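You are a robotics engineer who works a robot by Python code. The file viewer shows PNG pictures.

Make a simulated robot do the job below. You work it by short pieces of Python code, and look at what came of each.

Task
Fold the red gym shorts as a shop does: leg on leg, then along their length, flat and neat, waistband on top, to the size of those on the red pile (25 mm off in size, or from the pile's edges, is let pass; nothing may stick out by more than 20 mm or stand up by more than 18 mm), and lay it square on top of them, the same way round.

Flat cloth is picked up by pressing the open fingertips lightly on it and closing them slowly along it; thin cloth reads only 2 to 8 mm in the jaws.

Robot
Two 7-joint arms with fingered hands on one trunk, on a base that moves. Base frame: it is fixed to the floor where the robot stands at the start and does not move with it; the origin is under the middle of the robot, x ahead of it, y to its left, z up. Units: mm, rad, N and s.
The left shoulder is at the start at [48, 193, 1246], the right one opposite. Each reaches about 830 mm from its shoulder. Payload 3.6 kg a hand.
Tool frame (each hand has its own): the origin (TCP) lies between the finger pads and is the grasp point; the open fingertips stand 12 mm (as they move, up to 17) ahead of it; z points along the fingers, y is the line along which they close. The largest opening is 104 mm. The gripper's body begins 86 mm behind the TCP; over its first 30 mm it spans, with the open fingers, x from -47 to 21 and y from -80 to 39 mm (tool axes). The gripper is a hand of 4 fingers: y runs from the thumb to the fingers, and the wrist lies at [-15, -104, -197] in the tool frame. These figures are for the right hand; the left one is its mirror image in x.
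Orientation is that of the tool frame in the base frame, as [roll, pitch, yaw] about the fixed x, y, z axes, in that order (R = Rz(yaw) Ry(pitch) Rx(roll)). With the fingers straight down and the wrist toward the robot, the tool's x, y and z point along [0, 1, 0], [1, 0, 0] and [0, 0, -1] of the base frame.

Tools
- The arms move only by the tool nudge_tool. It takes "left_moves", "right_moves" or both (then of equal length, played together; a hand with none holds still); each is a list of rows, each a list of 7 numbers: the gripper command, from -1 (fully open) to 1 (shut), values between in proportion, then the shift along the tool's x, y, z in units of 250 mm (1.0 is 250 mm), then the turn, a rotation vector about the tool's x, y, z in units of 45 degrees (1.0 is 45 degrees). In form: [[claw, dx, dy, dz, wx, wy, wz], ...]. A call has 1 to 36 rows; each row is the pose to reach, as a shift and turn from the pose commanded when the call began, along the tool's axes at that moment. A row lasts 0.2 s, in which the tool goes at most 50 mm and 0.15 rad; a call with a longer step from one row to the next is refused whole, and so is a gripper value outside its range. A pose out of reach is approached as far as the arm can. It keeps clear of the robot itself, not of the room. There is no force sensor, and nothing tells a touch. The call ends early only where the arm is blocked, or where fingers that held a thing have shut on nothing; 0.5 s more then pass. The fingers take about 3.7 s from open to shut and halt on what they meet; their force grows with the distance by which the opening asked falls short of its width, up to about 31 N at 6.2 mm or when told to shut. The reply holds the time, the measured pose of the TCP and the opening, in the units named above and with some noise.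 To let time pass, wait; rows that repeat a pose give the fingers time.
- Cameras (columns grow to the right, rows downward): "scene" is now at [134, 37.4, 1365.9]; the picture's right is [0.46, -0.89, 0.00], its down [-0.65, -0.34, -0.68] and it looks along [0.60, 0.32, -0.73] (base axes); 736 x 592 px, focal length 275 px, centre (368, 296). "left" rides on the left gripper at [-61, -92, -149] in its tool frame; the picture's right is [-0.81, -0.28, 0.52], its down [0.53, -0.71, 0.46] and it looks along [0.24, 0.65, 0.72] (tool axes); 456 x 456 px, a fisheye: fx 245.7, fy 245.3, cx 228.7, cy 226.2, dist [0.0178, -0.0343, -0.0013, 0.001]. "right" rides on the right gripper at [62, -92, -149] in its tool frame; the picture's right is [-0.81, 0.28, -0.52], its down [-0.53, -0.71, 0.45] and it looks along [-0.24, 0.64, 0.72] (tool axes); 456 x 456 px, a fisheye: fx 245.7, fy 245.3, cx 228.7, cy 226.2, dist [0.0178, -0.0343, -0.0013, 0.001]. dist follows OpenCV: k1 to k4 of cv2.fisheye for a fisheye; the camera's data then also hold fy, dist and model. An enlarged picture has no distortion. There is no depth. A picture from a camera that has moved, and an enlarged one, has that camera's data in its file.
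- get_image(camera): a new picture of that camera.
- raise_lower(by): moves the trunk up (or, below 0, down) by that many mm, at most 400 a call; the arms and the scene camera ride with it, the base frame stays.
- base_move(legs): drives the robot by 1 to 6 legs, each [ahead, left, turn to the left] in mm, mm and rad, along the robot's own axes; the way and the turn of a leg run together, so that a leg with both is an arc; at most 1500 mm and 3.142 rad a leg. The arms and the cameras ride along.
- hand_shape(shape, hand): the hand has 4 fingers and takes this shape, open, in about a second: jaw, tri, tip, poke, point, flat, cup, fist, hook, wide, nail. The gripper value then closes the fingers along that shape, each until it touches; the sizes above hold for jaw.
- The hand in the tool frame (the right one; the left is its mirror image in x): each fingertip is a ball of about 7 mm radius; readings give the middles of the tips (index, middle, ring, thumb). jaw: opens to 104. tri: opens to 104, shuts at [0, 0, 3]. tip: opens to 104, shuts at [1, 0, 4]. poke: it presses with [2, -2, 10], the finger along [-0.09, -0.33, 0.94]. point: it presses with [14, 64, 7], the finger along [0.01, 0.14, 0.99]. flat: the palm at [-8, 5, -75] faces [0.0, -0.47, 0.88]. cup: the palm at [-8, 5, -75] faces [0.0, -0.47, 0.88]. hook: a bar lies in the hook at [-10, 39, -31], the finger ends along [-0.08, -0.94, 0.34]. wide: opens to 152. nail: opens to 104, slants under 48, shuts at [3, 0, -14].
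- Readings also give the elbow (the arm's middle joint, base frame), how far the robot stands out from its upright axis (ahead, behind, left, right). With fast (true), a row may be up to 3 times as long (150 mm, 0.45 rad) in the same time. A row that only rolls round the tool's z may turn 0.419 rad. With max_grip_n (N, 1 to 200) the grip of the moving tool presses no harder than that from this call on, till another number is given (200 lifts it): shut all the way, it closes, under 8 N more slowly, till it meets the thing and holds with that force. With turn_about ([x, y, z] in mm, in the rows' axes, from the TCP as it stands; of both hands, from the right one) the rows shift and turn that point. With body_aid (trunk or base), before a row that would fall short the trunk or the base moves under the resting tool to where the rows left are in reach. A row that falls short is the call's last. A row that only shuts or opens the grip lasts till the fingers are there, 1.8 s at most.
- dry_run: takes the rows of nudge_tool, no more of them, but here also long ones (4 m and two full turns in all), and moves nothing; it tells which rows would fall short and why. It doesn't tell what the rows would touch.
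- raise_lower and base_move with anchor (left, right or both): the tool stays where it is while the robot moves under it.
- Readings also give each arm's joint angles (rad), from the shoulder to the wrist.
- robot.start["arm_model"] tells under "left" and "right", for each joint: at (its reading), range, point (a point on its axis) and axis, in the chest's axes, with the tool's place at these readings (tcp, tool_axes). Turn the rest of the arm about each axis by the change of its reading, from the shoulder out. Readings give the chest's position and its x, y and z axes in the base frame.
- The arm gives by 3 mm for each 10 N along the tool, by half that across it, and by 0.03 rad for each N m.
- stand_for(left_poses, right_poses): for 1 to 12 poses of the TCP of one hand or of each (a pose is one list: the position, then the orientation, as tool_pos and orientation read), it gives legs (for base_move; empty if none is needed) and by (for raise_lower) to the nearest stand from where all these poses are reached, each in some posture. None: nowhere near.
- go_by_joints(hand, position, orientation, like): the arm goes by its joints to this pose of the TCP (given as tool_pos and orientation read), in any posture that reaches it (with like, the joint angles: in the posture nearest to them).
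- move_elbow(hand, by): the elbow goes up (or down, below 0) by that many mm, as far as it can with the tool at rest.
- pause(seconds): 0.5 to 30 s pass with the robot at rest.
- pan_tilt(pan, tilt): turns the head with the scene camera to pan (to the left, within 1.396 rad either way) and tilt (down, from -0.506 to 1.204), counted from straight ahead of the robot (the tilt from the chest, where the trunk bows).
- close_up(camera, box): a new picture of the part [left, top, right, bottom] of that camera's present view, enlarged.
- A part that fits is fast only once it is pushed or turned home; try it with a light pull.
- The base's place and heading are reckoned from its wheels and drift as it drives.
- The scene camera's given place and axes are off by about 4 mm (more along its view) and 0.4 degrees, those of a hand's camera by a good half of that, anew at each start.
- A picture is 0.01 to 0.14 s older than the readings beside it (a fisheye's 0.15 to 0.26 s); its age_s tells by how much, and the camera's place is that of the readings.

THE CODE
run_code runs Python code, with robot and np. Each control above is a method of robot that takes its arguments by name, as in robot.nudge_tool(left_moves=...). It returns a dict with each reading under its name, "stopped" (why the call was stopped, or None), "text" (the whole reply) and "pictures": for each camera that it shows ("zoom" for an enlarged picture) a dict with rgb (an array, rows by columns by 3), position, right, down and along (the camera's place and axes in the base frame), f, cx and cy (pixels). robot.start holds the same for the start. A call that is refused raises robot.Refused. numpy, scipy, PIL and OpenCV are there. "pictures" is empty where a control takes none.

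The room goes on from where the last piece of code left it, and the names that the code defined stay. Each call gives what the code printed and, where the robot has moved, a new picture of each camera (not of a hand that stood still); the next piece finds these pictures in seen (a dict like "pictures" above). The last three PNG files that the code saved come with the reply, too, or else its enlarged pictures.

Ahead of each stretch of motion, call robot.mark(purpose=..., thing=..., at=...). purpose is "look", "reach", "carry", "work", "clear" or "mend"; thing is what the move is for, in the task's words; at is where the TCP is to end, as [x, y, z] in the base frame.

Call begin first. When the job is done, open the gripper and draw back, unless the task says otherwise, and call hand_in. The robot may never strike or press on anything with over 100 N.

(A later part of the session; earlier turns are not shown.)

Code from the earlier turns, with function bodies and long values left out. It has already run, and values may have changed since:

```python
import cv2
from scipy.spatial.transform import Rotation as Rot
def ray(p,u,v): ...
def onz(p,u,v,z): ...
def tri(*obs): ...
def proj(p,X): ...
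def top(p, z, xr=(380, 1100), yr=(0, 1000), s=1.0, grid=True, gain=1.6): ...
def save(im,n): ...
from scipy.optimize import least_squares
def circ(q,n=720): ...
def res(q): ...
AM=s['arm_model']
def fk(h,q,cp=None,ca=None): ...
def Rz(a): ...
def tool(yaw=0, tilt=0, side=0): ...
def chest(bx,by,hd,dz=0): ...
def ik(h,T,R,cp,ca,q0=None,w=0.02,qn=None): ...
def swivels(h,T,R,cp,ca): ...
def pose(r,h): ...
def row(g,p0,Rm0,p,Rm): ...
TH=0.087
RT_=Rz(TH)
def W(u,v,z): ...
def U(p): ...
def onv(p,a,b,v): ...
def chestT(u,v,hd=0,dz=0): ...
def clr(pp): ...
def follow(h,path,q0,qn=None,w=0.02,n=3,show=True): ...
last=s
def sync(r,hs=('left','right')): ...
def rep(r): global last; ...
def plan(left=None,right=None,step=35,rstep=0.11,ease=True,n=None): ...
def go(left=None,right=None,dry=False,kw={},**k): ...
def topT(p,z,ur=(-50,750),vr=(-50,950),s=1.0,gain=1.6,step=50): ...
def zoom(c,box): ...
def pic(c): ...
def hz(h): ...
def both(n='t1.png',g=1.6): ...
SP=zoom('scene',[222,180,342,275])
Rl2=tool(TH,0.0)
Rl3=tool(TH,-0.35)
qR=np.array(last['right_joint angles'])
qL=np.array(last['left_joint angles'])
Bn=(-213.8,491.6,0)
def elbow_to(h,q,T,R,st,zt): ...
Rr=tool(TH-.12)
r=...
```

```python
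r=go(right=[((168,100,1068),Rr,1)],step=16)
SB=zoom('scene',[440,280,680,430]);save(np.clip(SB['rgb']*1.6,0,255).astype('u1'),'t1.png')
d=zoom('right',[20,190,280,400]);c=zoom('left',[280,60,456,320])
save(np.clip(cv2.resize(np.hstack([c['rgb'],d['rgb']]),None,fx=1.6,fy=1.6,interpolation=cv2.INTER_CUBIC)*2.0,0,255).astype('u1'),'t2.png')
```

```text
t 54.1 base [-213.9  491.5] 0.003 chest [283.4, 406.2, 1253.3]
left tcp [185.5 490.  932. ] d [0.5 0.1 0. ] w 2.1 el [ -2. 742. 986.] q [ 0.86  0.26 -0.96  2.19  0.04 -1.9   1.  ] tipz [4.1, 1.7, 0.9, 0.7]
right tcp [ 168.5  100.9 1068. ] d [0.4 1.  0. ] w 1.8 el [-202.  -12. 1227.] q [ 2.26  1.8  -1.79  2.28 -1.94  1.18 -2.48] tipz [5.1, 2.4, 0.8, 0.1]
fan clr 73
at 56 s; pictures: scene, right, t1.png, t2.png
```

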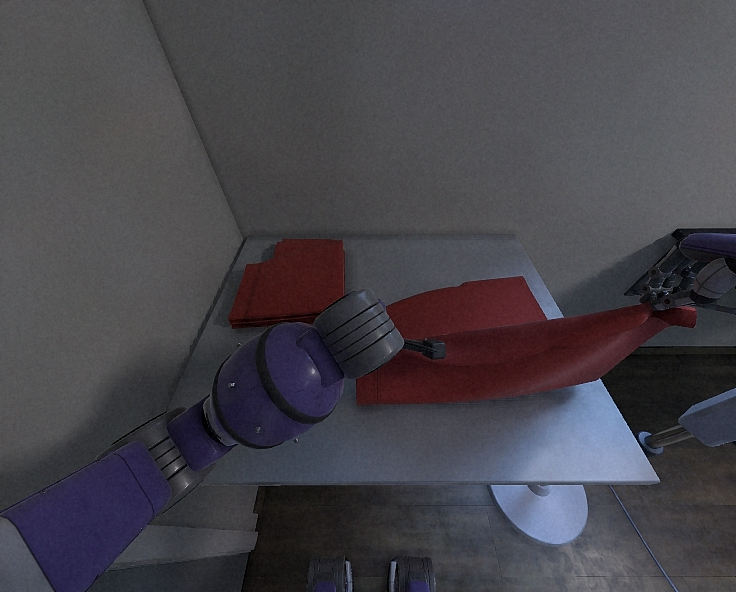

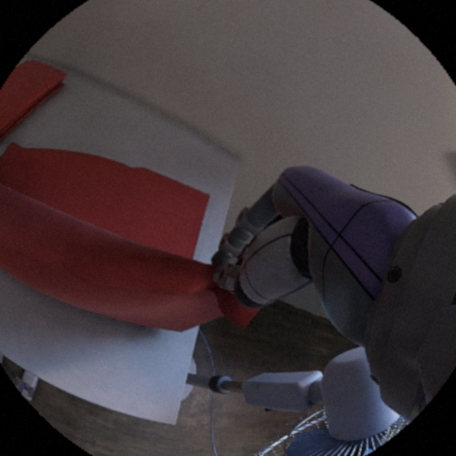

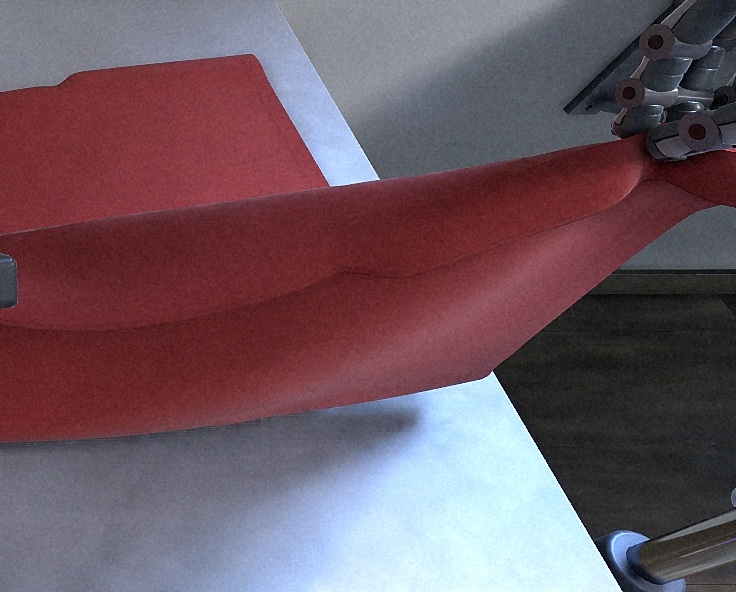

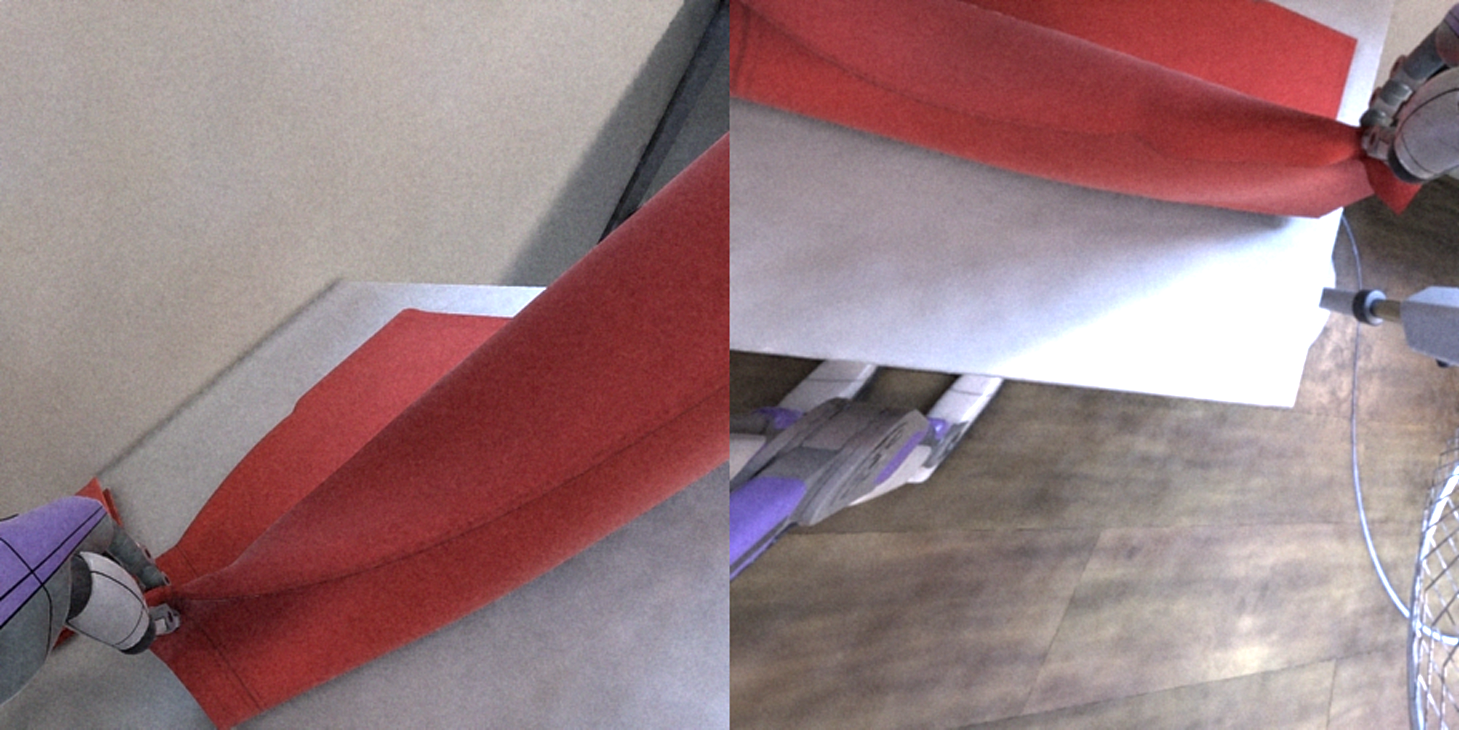

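```python
robot.mark(purpose='work',thing='red gym shorts, fold leg on leg',at=list(W(415,100,836)))
r=go(left=[((200,490,922),Rl2,1),((235,491,895),Rl2,1)],right=[((203,100,1033),Rr,1),((290,100,968),Rr,1)],step=18)
SB=zoom('scene',[320,240,660,440]);save(np.clip(SB['rgb']*1.6,0,255).astype('u1'),'t1.png');save(topT(SB,808,ur=(100,550),vr=(-20,600),s=1.6,step=20),'t2.png')
```

```text
t 58.3 base [-213.8  491.5] 0.003 chest [283.5, 406.2, 1253.3]
left tcp [235.9 490.7 894.6] d [ 1.  -0.3 -0.4] w 2.1 el [  2. 744. 988.] q [ 0.87  0.26 -0.94  1.98  0.05 -1.68  0.97] tipz [4.1, 1.7, 0.9, 0.7]
right tcp [291.  100.4 967.4] d [ 1.   0.5 -0.6] w 1.8 el [ -74.   -0. 1244.] q [ 2.01  1.37 -1.94  1.83 -2.11  0.8  -2.31] tipz [5.1, 2.4, 0.8, 0.1]
fan clr 50
at 58 s; pictures: scene, right, left, t1.png, t2.png
```

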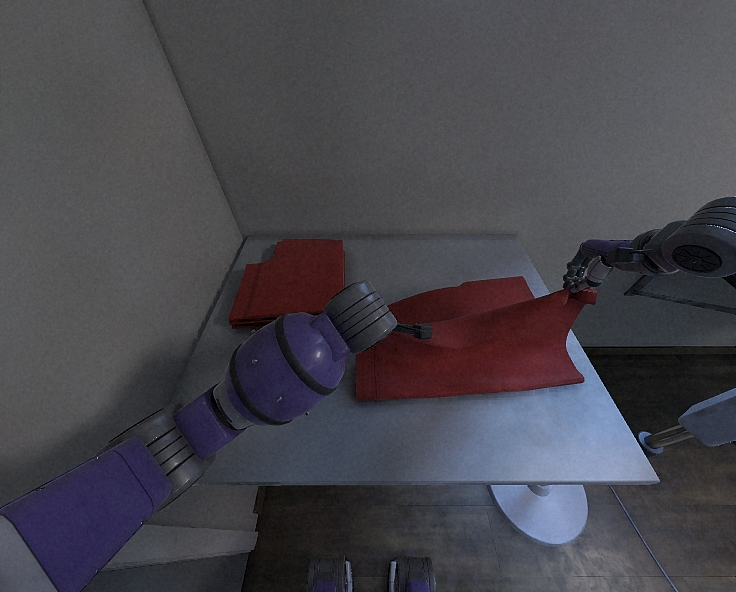

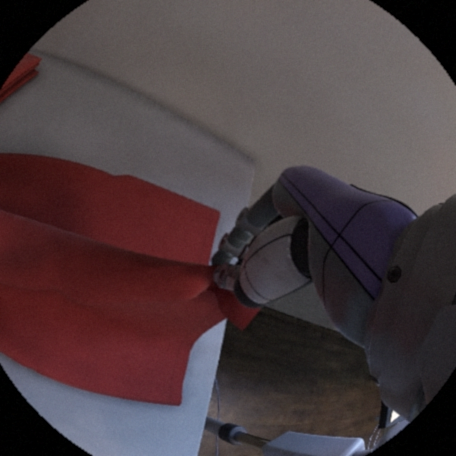

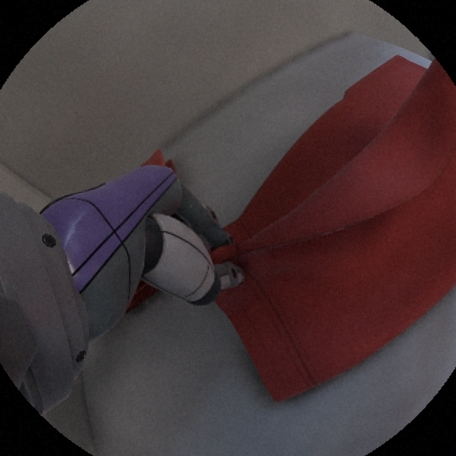

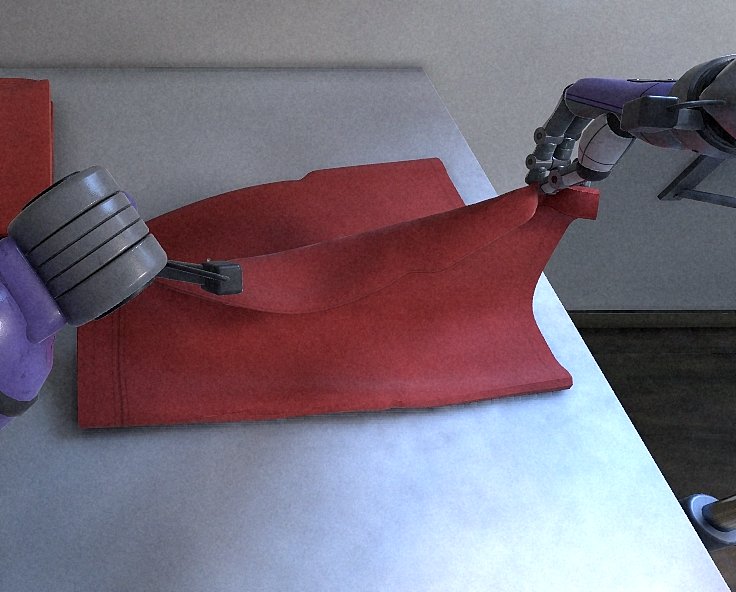

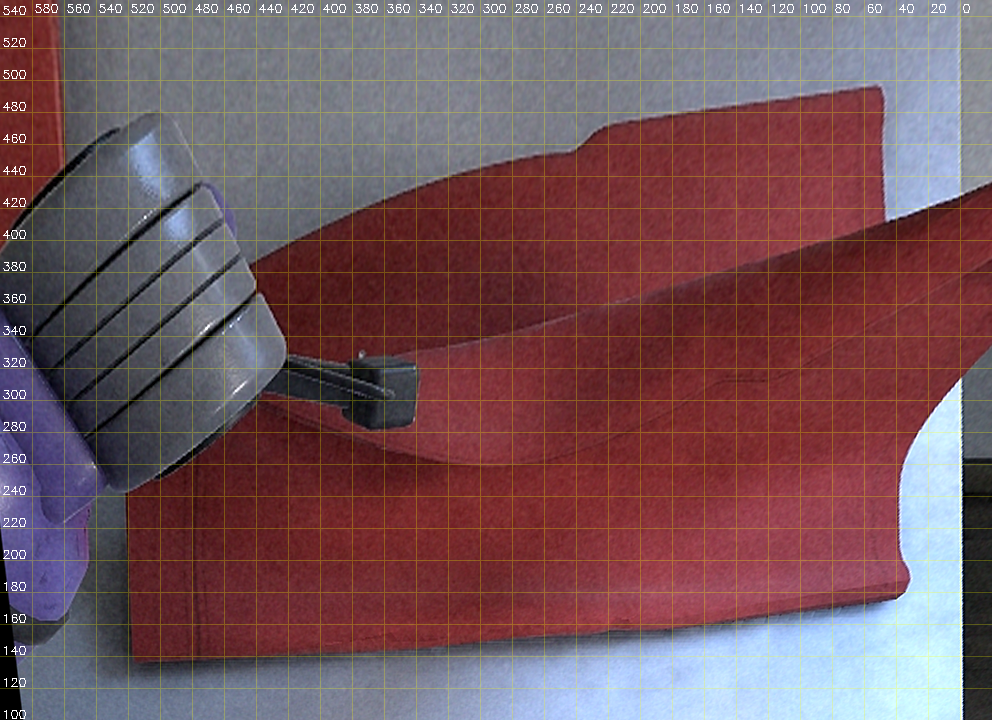

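```python
r=go(left=[((262,492,860),tool(TH,-0.15),1),((282,492,838),Rl3,1)],right=[((362,101,895),Rr,1),((420,102,840),Rr,1)],step=16,rstep=0.07)
SB=zoom('scene',[320,240,660,440]);save(np.clip(SB['rgb']*1.6,0,255).astype('u1'),'t1.png');save(topT(SB,808,ur=(100,550),vr=(-20,600),s=1.6,step=20),'t2.png')
```

```text
t 61.6 base [-213.8  491.6] 0.003 chest [283.8, 406.4, 1253.0]
left tcp [282.9 491.9 837.7] d [ 0.9 -0.  -0.3] w 2.1 el [  43.  702. 1013.] q [ 1.02  0.12 -0.82  1.43  0.35 -1.61  0.77] tipz [3.9, 1.7, 0.9, 0.7]
right tcp [420.7 102.4 839.4] d [ 0.7  0.5 -0.6] w 1.8 el [  65.   96. 1182.] q [ 1.7   0.8  -1.97  0.95 -1.73  0.41 -2.6 ] tipz [5.1, 2.4, 0.8, 0.1]
fan clr 139
at 62 s; pictures: scene, right, left, t1.png, t2.png
```

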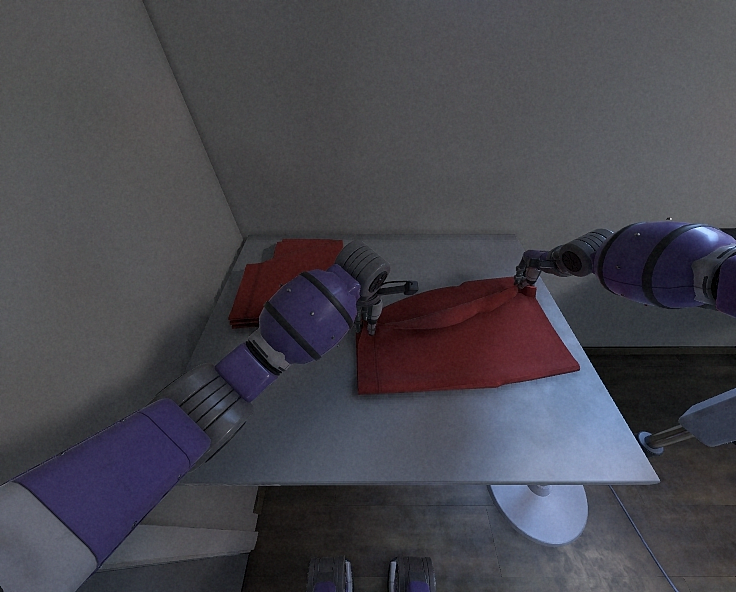

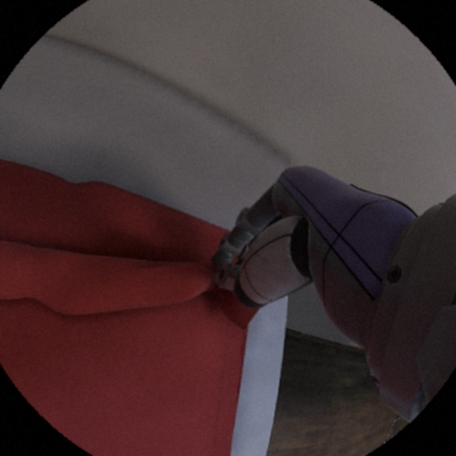

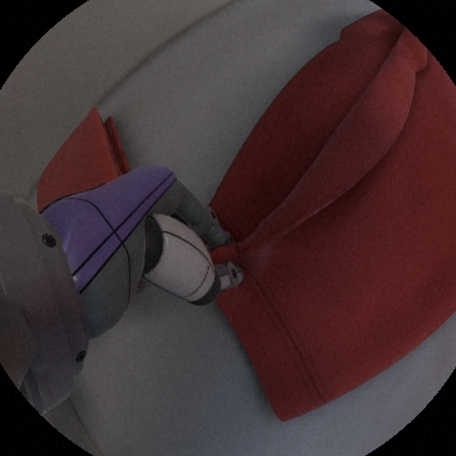

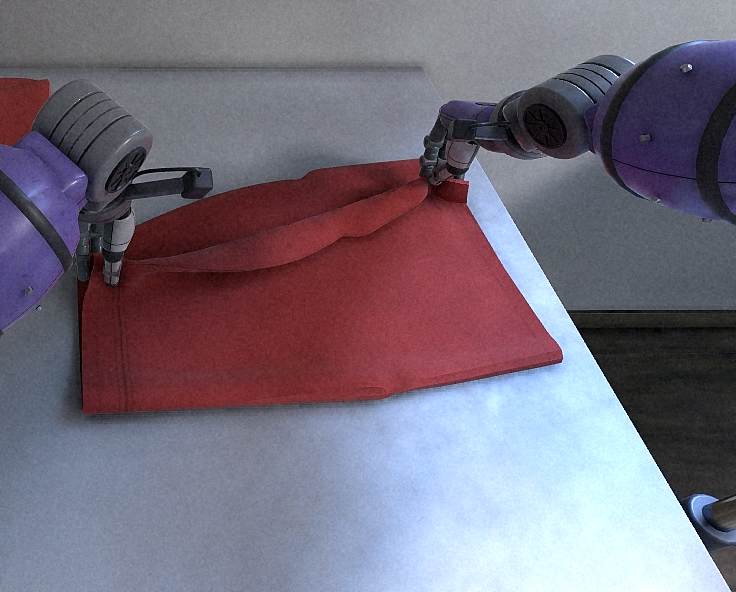

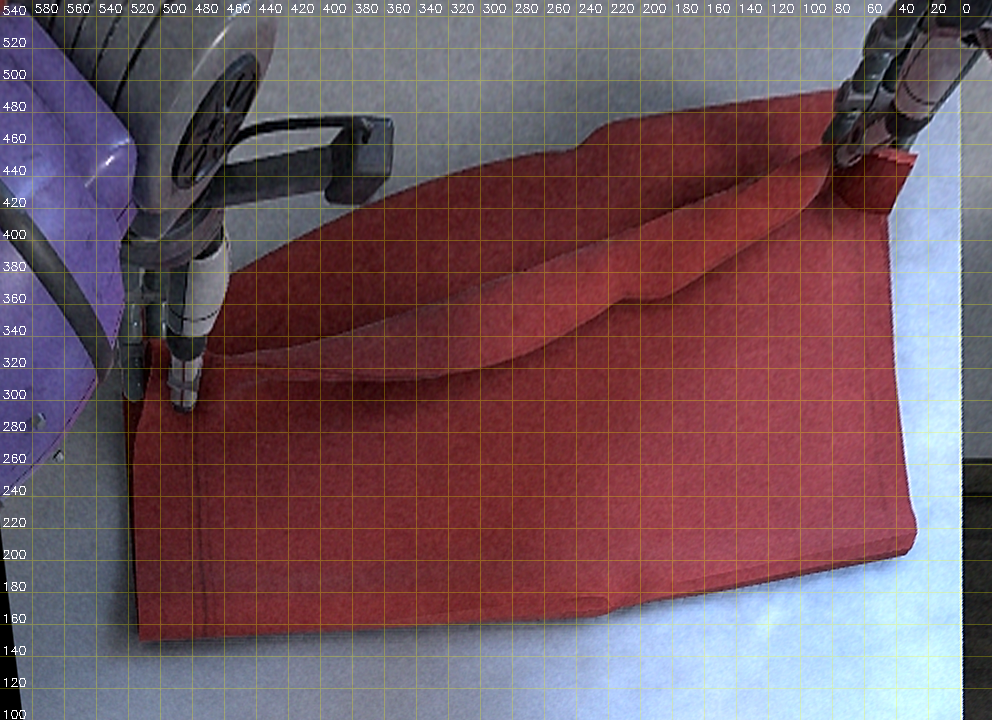

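```python
r=go(left=[((309,497,834),tool(TH,-0.45),1)],right=[((434,104,836),Rr,1)],step=8,rstep=0.05)
SB=zoom('scene',[320,240,660,440]);save(np.clip(SB['rgb']*1.6,0,255).astype('u1'),'t1.png');save(topT(SB,808,ur=(100,550),vr=(-20,600),s=1.6,step=20),'t2.png')
a=zoom('scene',[470,320,590,400]);b=zoom('scene',[345,320,465,400])
save(np.clip(np.hstack([b['rgb'],a['rgb']])*1.8,0,255).astype('u1'),'t3.png')
```

```text
t 63.6 base [-213.8  491.5] 0.003 chest [283.6, 406.2, 1253.0]
left tcp [309.  496.5 833.8] d [ 0.1 -0.5 -0.2] w 2.1 el [  66.  682. 1036.] q [ 1.12  0.05 -0.78  1.18  0.43 -1.57  0.67] tipz [3.9, 1.7, 0.9, 0.7]
right tcp [434.  104.6 835.9] d [-0.   0.6 -0.1] w 1.8 el [  74.  111. 1171.] q [ 1.66  0.74 -1.93  0.83 -1.63  0.42 -2.72] tipz [5.1, 2.4, 0.8, 0.1]
fan clr 154
at 64 s; pictures: scene, right, left, t1.png, t2.png, t3.png
```

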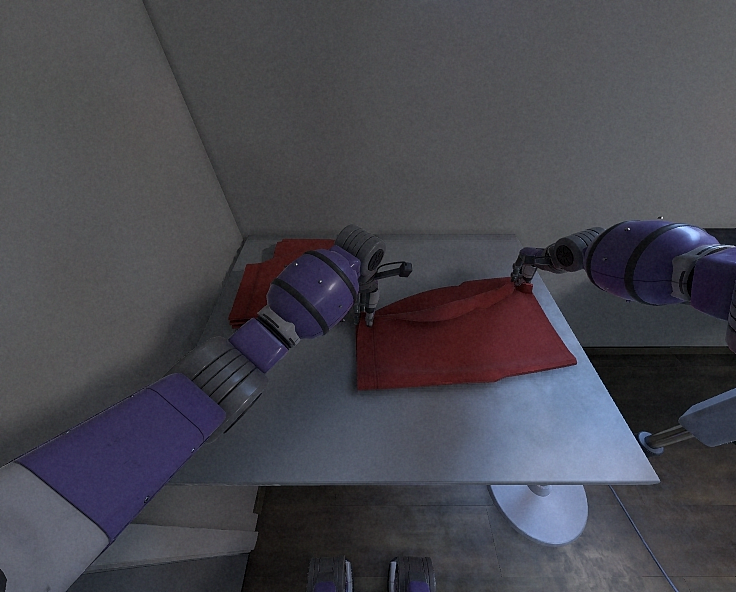

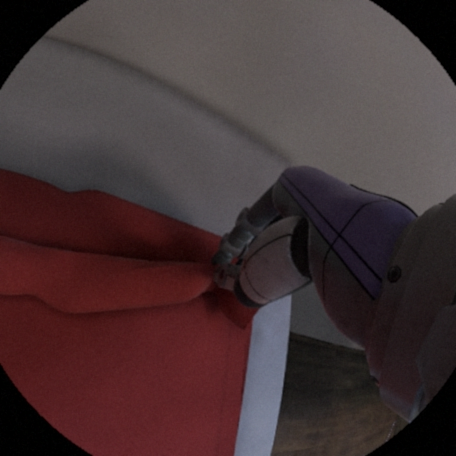

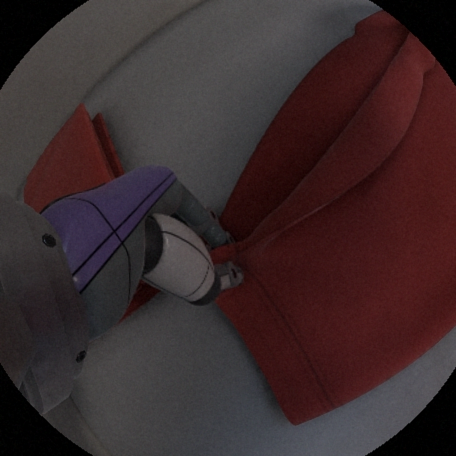

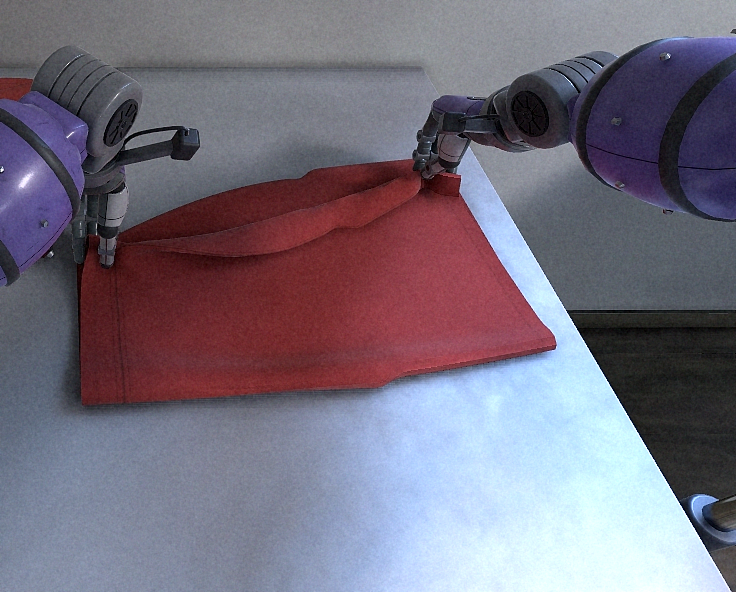

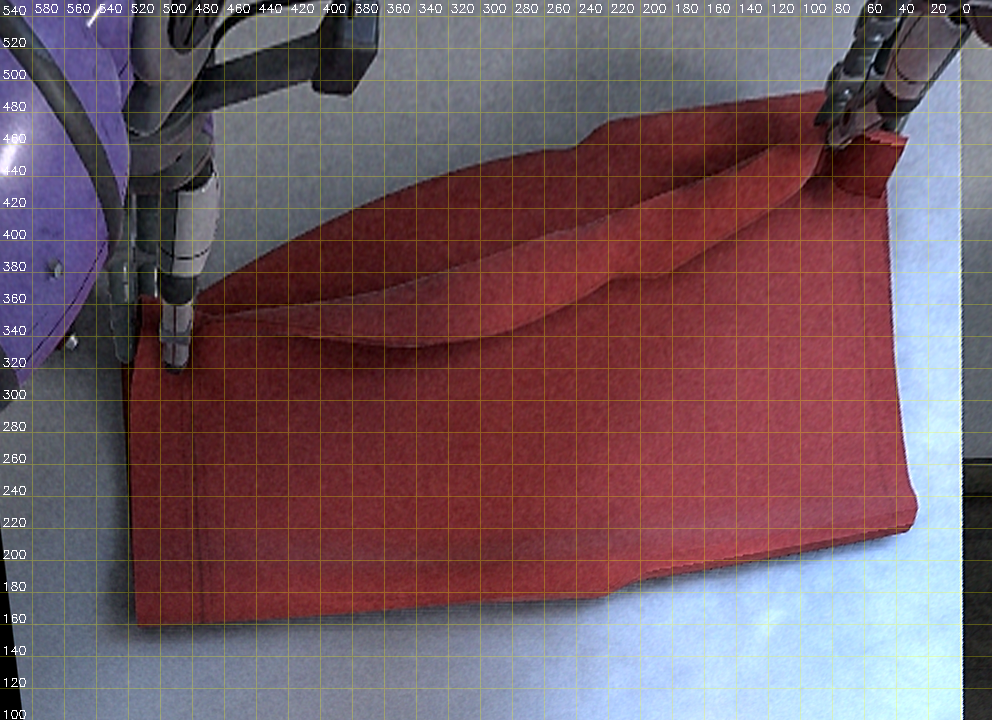

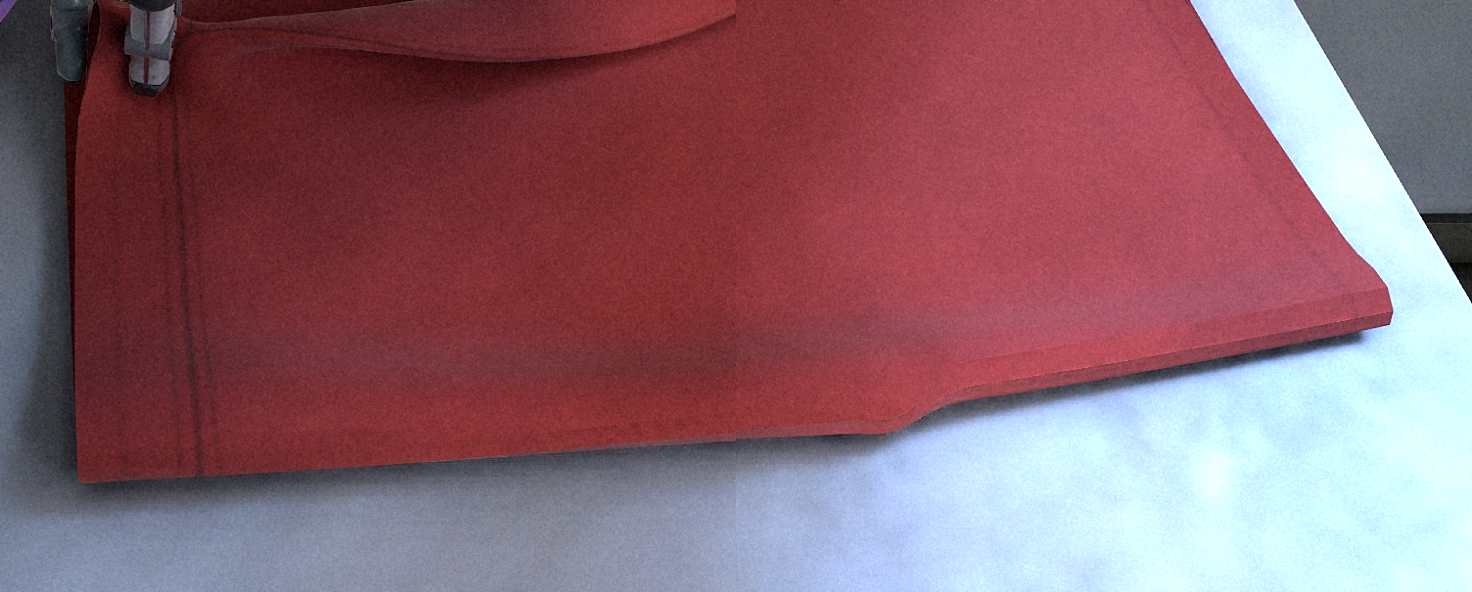

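```python
Rl4=tool(TH,-0.45)
r=go(left=[((320,499,832),Rl4,1),((322,499,834),Rl4,-0.3)],right=[((438,105,834),Rr,1),((440,105,838),Rr,-0.3)],step=6)
SB=zoom('scene',[320,240,660,440]);save(np.clip(SB['rgb']*1.6,0,255).astype('u1'),'t1.png');both('t2.png',2.0)
```

```text
t 69.7 base [-213.8  491.5] 0.003 chest [283.7, 406.3, 1253.0]
left tcp [322.2 499.1 833.8] d [ 0.2  0.1 -0.2] w 65.8 el [  74.  676. 1045.] q [ 1.16  0.04 -0.77  1.09  0.43 -1.54  0.64] tipz [3.4, 3.8, 1.4, 3.3]
right tcp [440.7 105.1 837.9] d [ 0.7  0.2 -0.1] w 65.5 el [  78.  118. 1168.] q [ 1.65  0.71 -1.9   0.78 -1.59  0.44 -2.78] tipz [4.1, 3.6, 0.7, 3.2]
fan clr 161
at 70 s; pictures: scene, right, left, t1.png, t2.png
```

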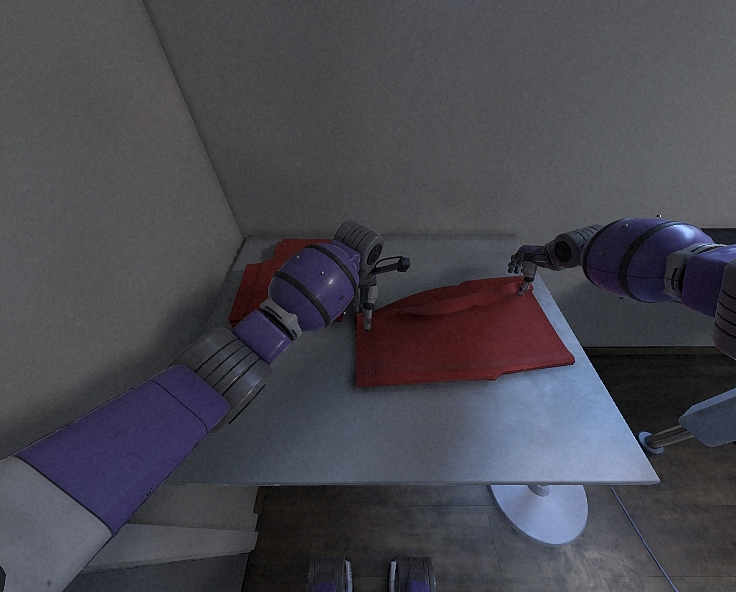

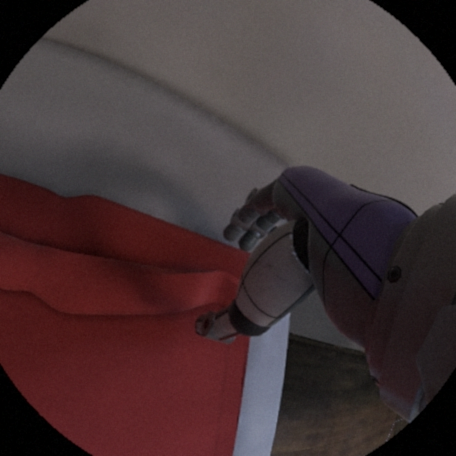

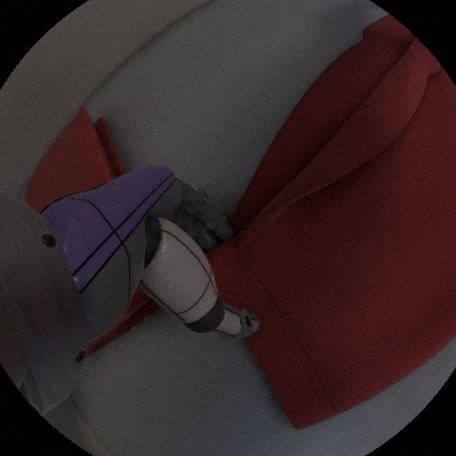

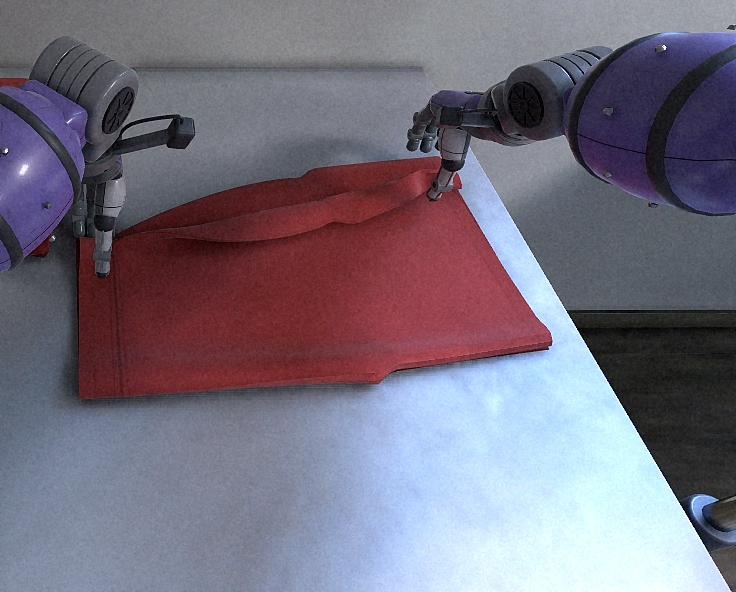

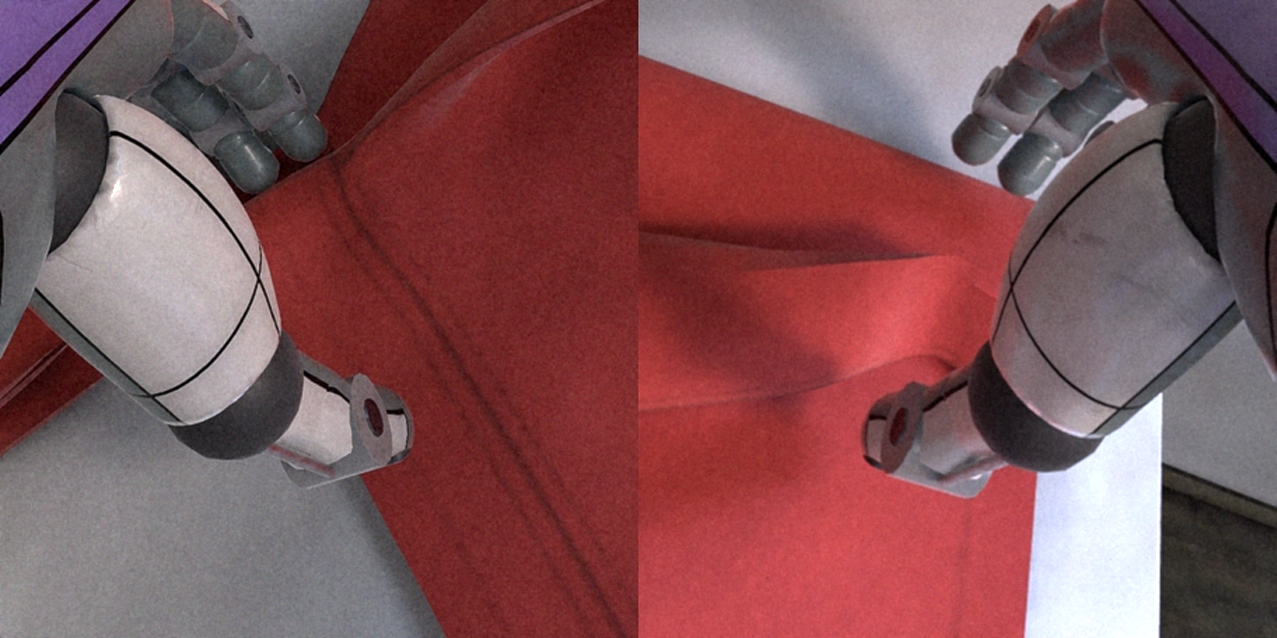

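```python
def thumbp(P,Rm,h='right'): # TCP (table frame) that puts the open thumb's tip centre at P
    return tuple(np.array(P,float)-RT_.T@Rm@np.array([0,-59,2.]))
Rp=tool(TH-0.05,0.35)
robot.mark(purpose='work',thing='red gym shorts, smooth the curled edge',at=list(W(*thumbp((478,118,826),Rp))))
r=go(left=[((318,505,870),Rl4,-0.5),((300,540,920),tool(TH,-0.2),-0.7),((290,570,950),tool(TH),-0.8),((285,580,955),tool(TH),-0.8)],
     right=[(thumbp((392,112,824),Rp),Rp,-1),(thumbp((425,114,825),Rp),Rp,-1),(thumbp((452,116,832),Rp),Rp,-1),(thumbp((478,118,826),Rp),Rp,-1)],step=14,rstep=0.08)
SB=zoom('scene',[320,240,660,440]);save(np.clip(SB['rgb']*1.6,0,255).astype('u1'),'t1.png');save(topT(SB,808,ur=(100,550),vr=(-20,600),s=1.6,step=20),'t2.png')
```

```text
rows 19 right hand would fall short: row 18, 19 (row 18: joint 3 at its end (1 is at the shoulder); short by 7.0 mm and 0.0 rad; the last pose is in reach with the trunk moved by -100.0 mm; with body_aid the robot looks for a place from which the rows are in reach)
left fingertips at the last pose, as now bent (base frame): [[784.0, 532.0, 951.0], [783.0, 549.0, 951.0], [782.0, 566.0, 954.0], [703.0, 531.0, 952.0]]
right fingertips at the last pose, as now bent (base frame): [[1070.0, 101.0, 858.0], [1070.0, 84.0, 858.0], [1071.0, 67.0, 862.0], [994.0, 92.0, 831.0]]
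at 70 s; pictures: scene, t1.png, t2.png
```

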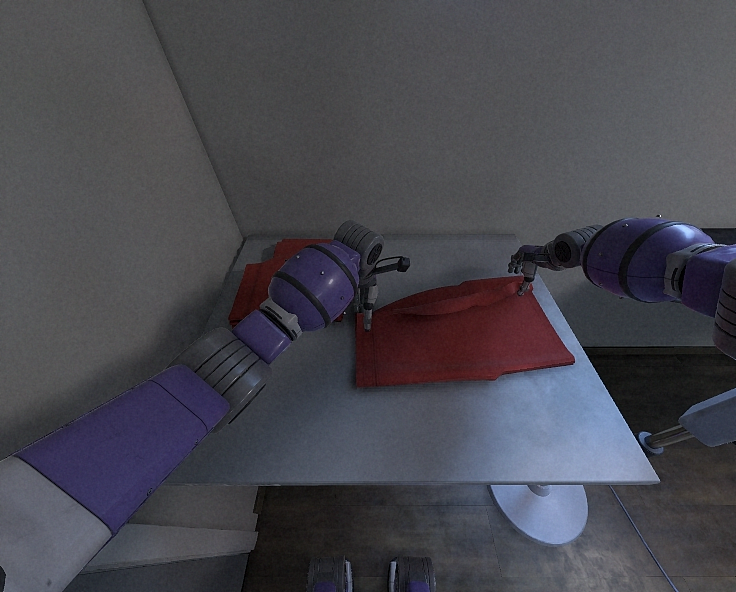

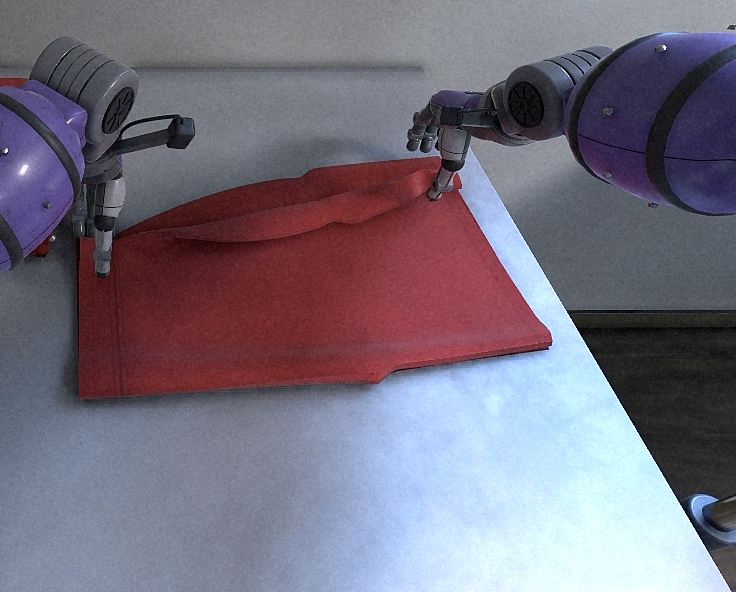

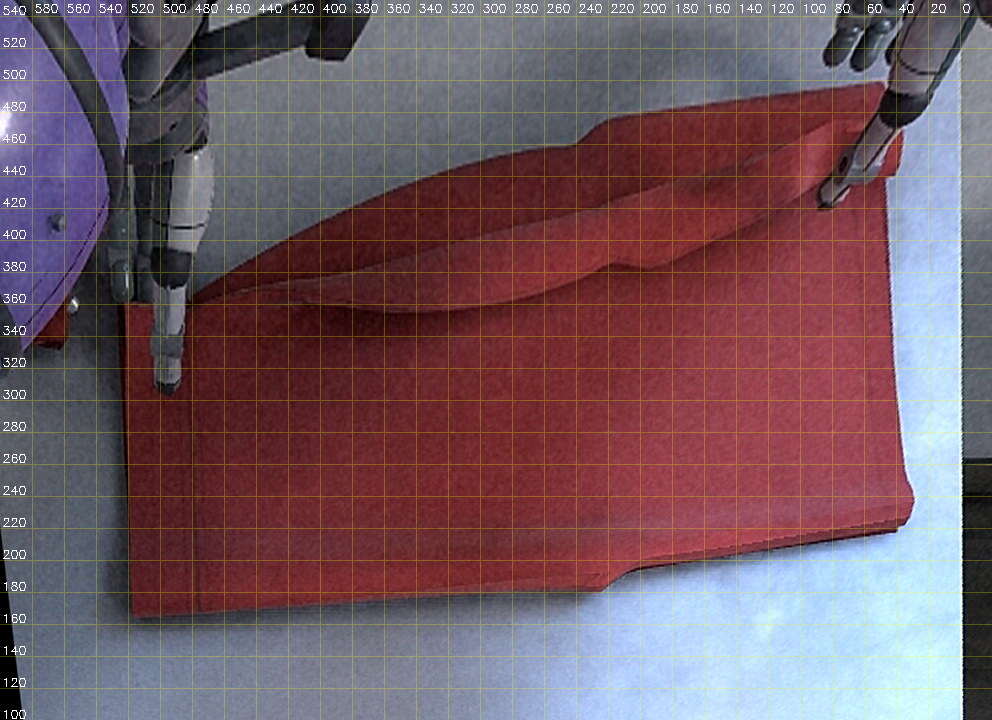

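```python
Rp=tool(TH-0.05,0.45)
r=go(left=[((318,505,870),Rl4,-0.5),((300,540,920),tool(TH,-0.2),-0.7),((290,570,950),tool(TH),-0.8),((285,580,955),tool(TH),-0.8)],
     right=[(thumbp((392,112,824),Rp),Rp,-1),(thumbp((425,116,825),Rp),Rp,-1),(thumbp((452,122,832),Rp),Rp,-1),(thumbp((476,130,826),Rp),Rp,-1)],step=14,rstep=0.08)
SB=zoom('scene',[320,240,660,440]);save(np.clip(SB['rgb']*1.6,0,255).astype('u1'),'t1.png');save(topT(SB,808,ur=(100,550),vr=(-20,600),s=1.6,step=20),'t2.png')
```

```text
t 74.3 base [-213.8  491.6] 0.003 chest [283.9, 406.5, 1252.6]
left tcp [285.5 580.3 955.2] d [0.5 0.3 0.2] w 93.4 el [  27.  809. 1033.] q [ 1.02  0.47 -0.78  2.01  0.35 -1.68  0.87] tipz [4.3, 3.5, 0.1, 3.1]
right tcp [529.5 127.7 854.2] d [1.3 0.4 0.7] w 98.9 el [ 102.  199. 1116.] q [ 1.51  0.41 -2.03  0.26 -2.38 -0.14 -1.88] tipz [2.9, 3.8, 0.6, 1.6]
fan clr 228
at 75 s; pictures: scene, right, left, t1.png, t2.png
```

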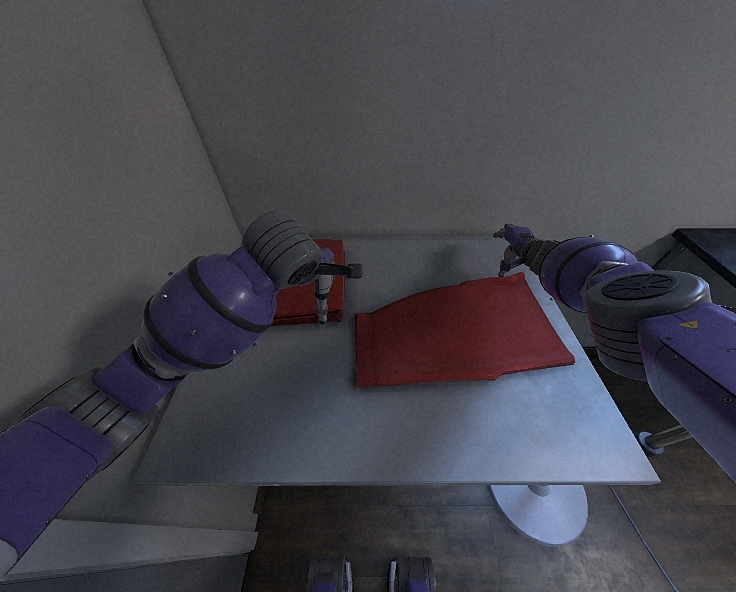

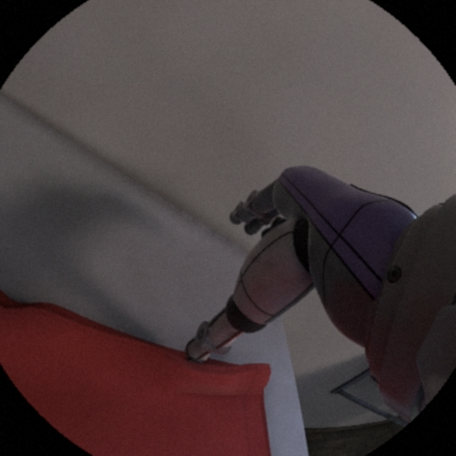

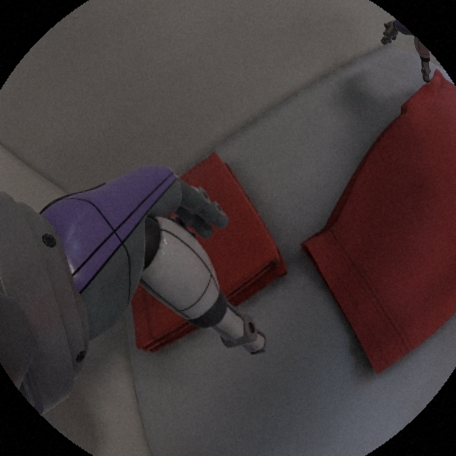

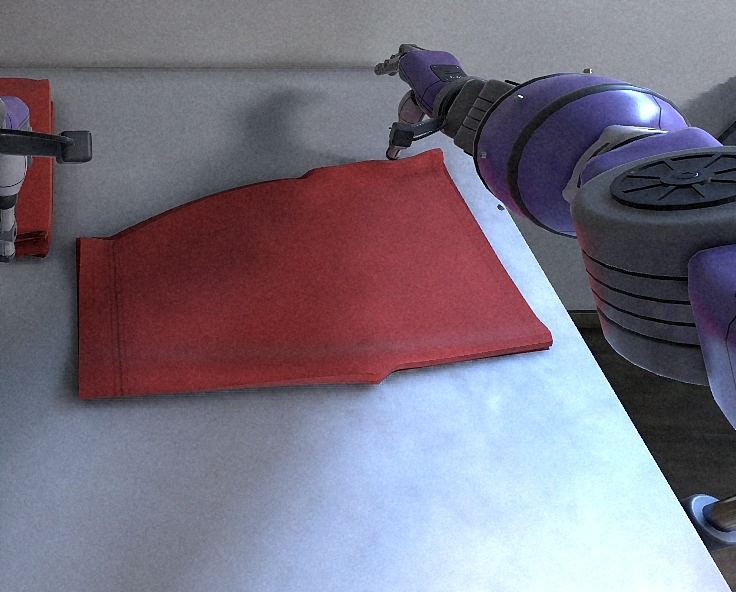

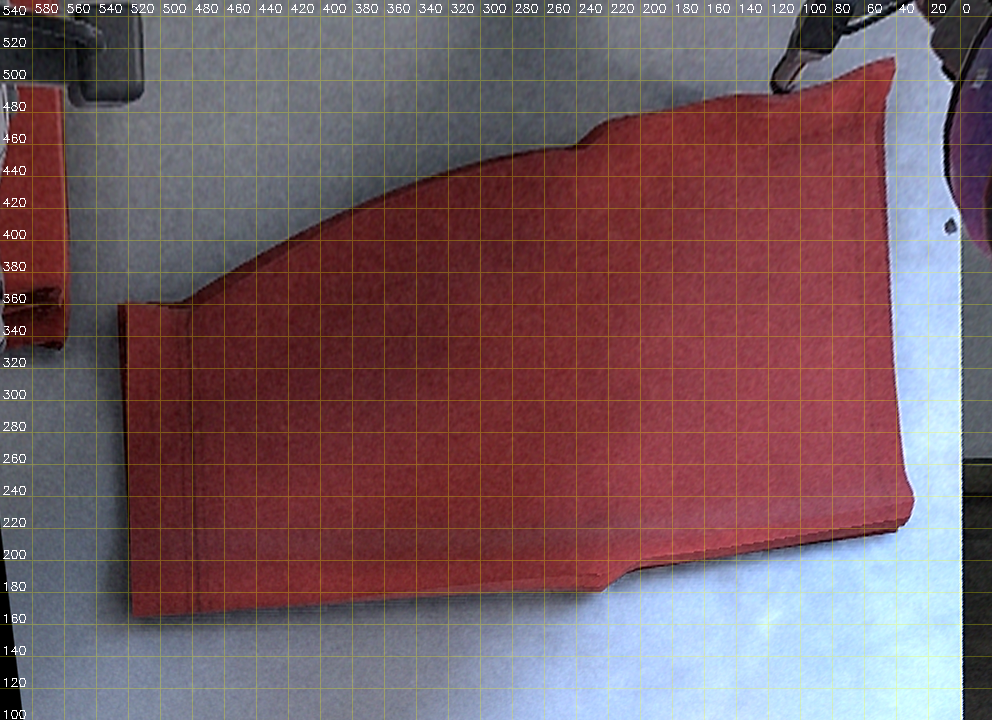

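```python
LC=pic('left');ZLC=zoom('left',[120,140,340,360]);ZLD=zoom('left',[290,60,456,380]);SC=pic('scene')
save(np.clip(cv2.resize(ZLC['rgb'],None,fx=2,fy=2,interpolation=cv2.INTER_CUBIC)*2.2,0,255).astype('u1'),'t1.png')
save(np.hstack([topT(ZLC,851,ur=(260,660),vr=(520,880),s=2,gain=2.5,step=20),topT(SP,851,ur=(260,660),vr=(520,880),s=2,gain=2.2,step=20)]),'t2.png')
save(topT(LC,810,ur=(100,700),vr=(-20,920),s=1.4,gain=2.5,step=50),'t3.png')
print(U(ZLC['position']),U(SP['position']))
```

```text
[ 193.4  518.4 1104. ] [-330.9  425.8 1363.8]
at 75 s; pictures: t1.png, t2.png, t3.png
```

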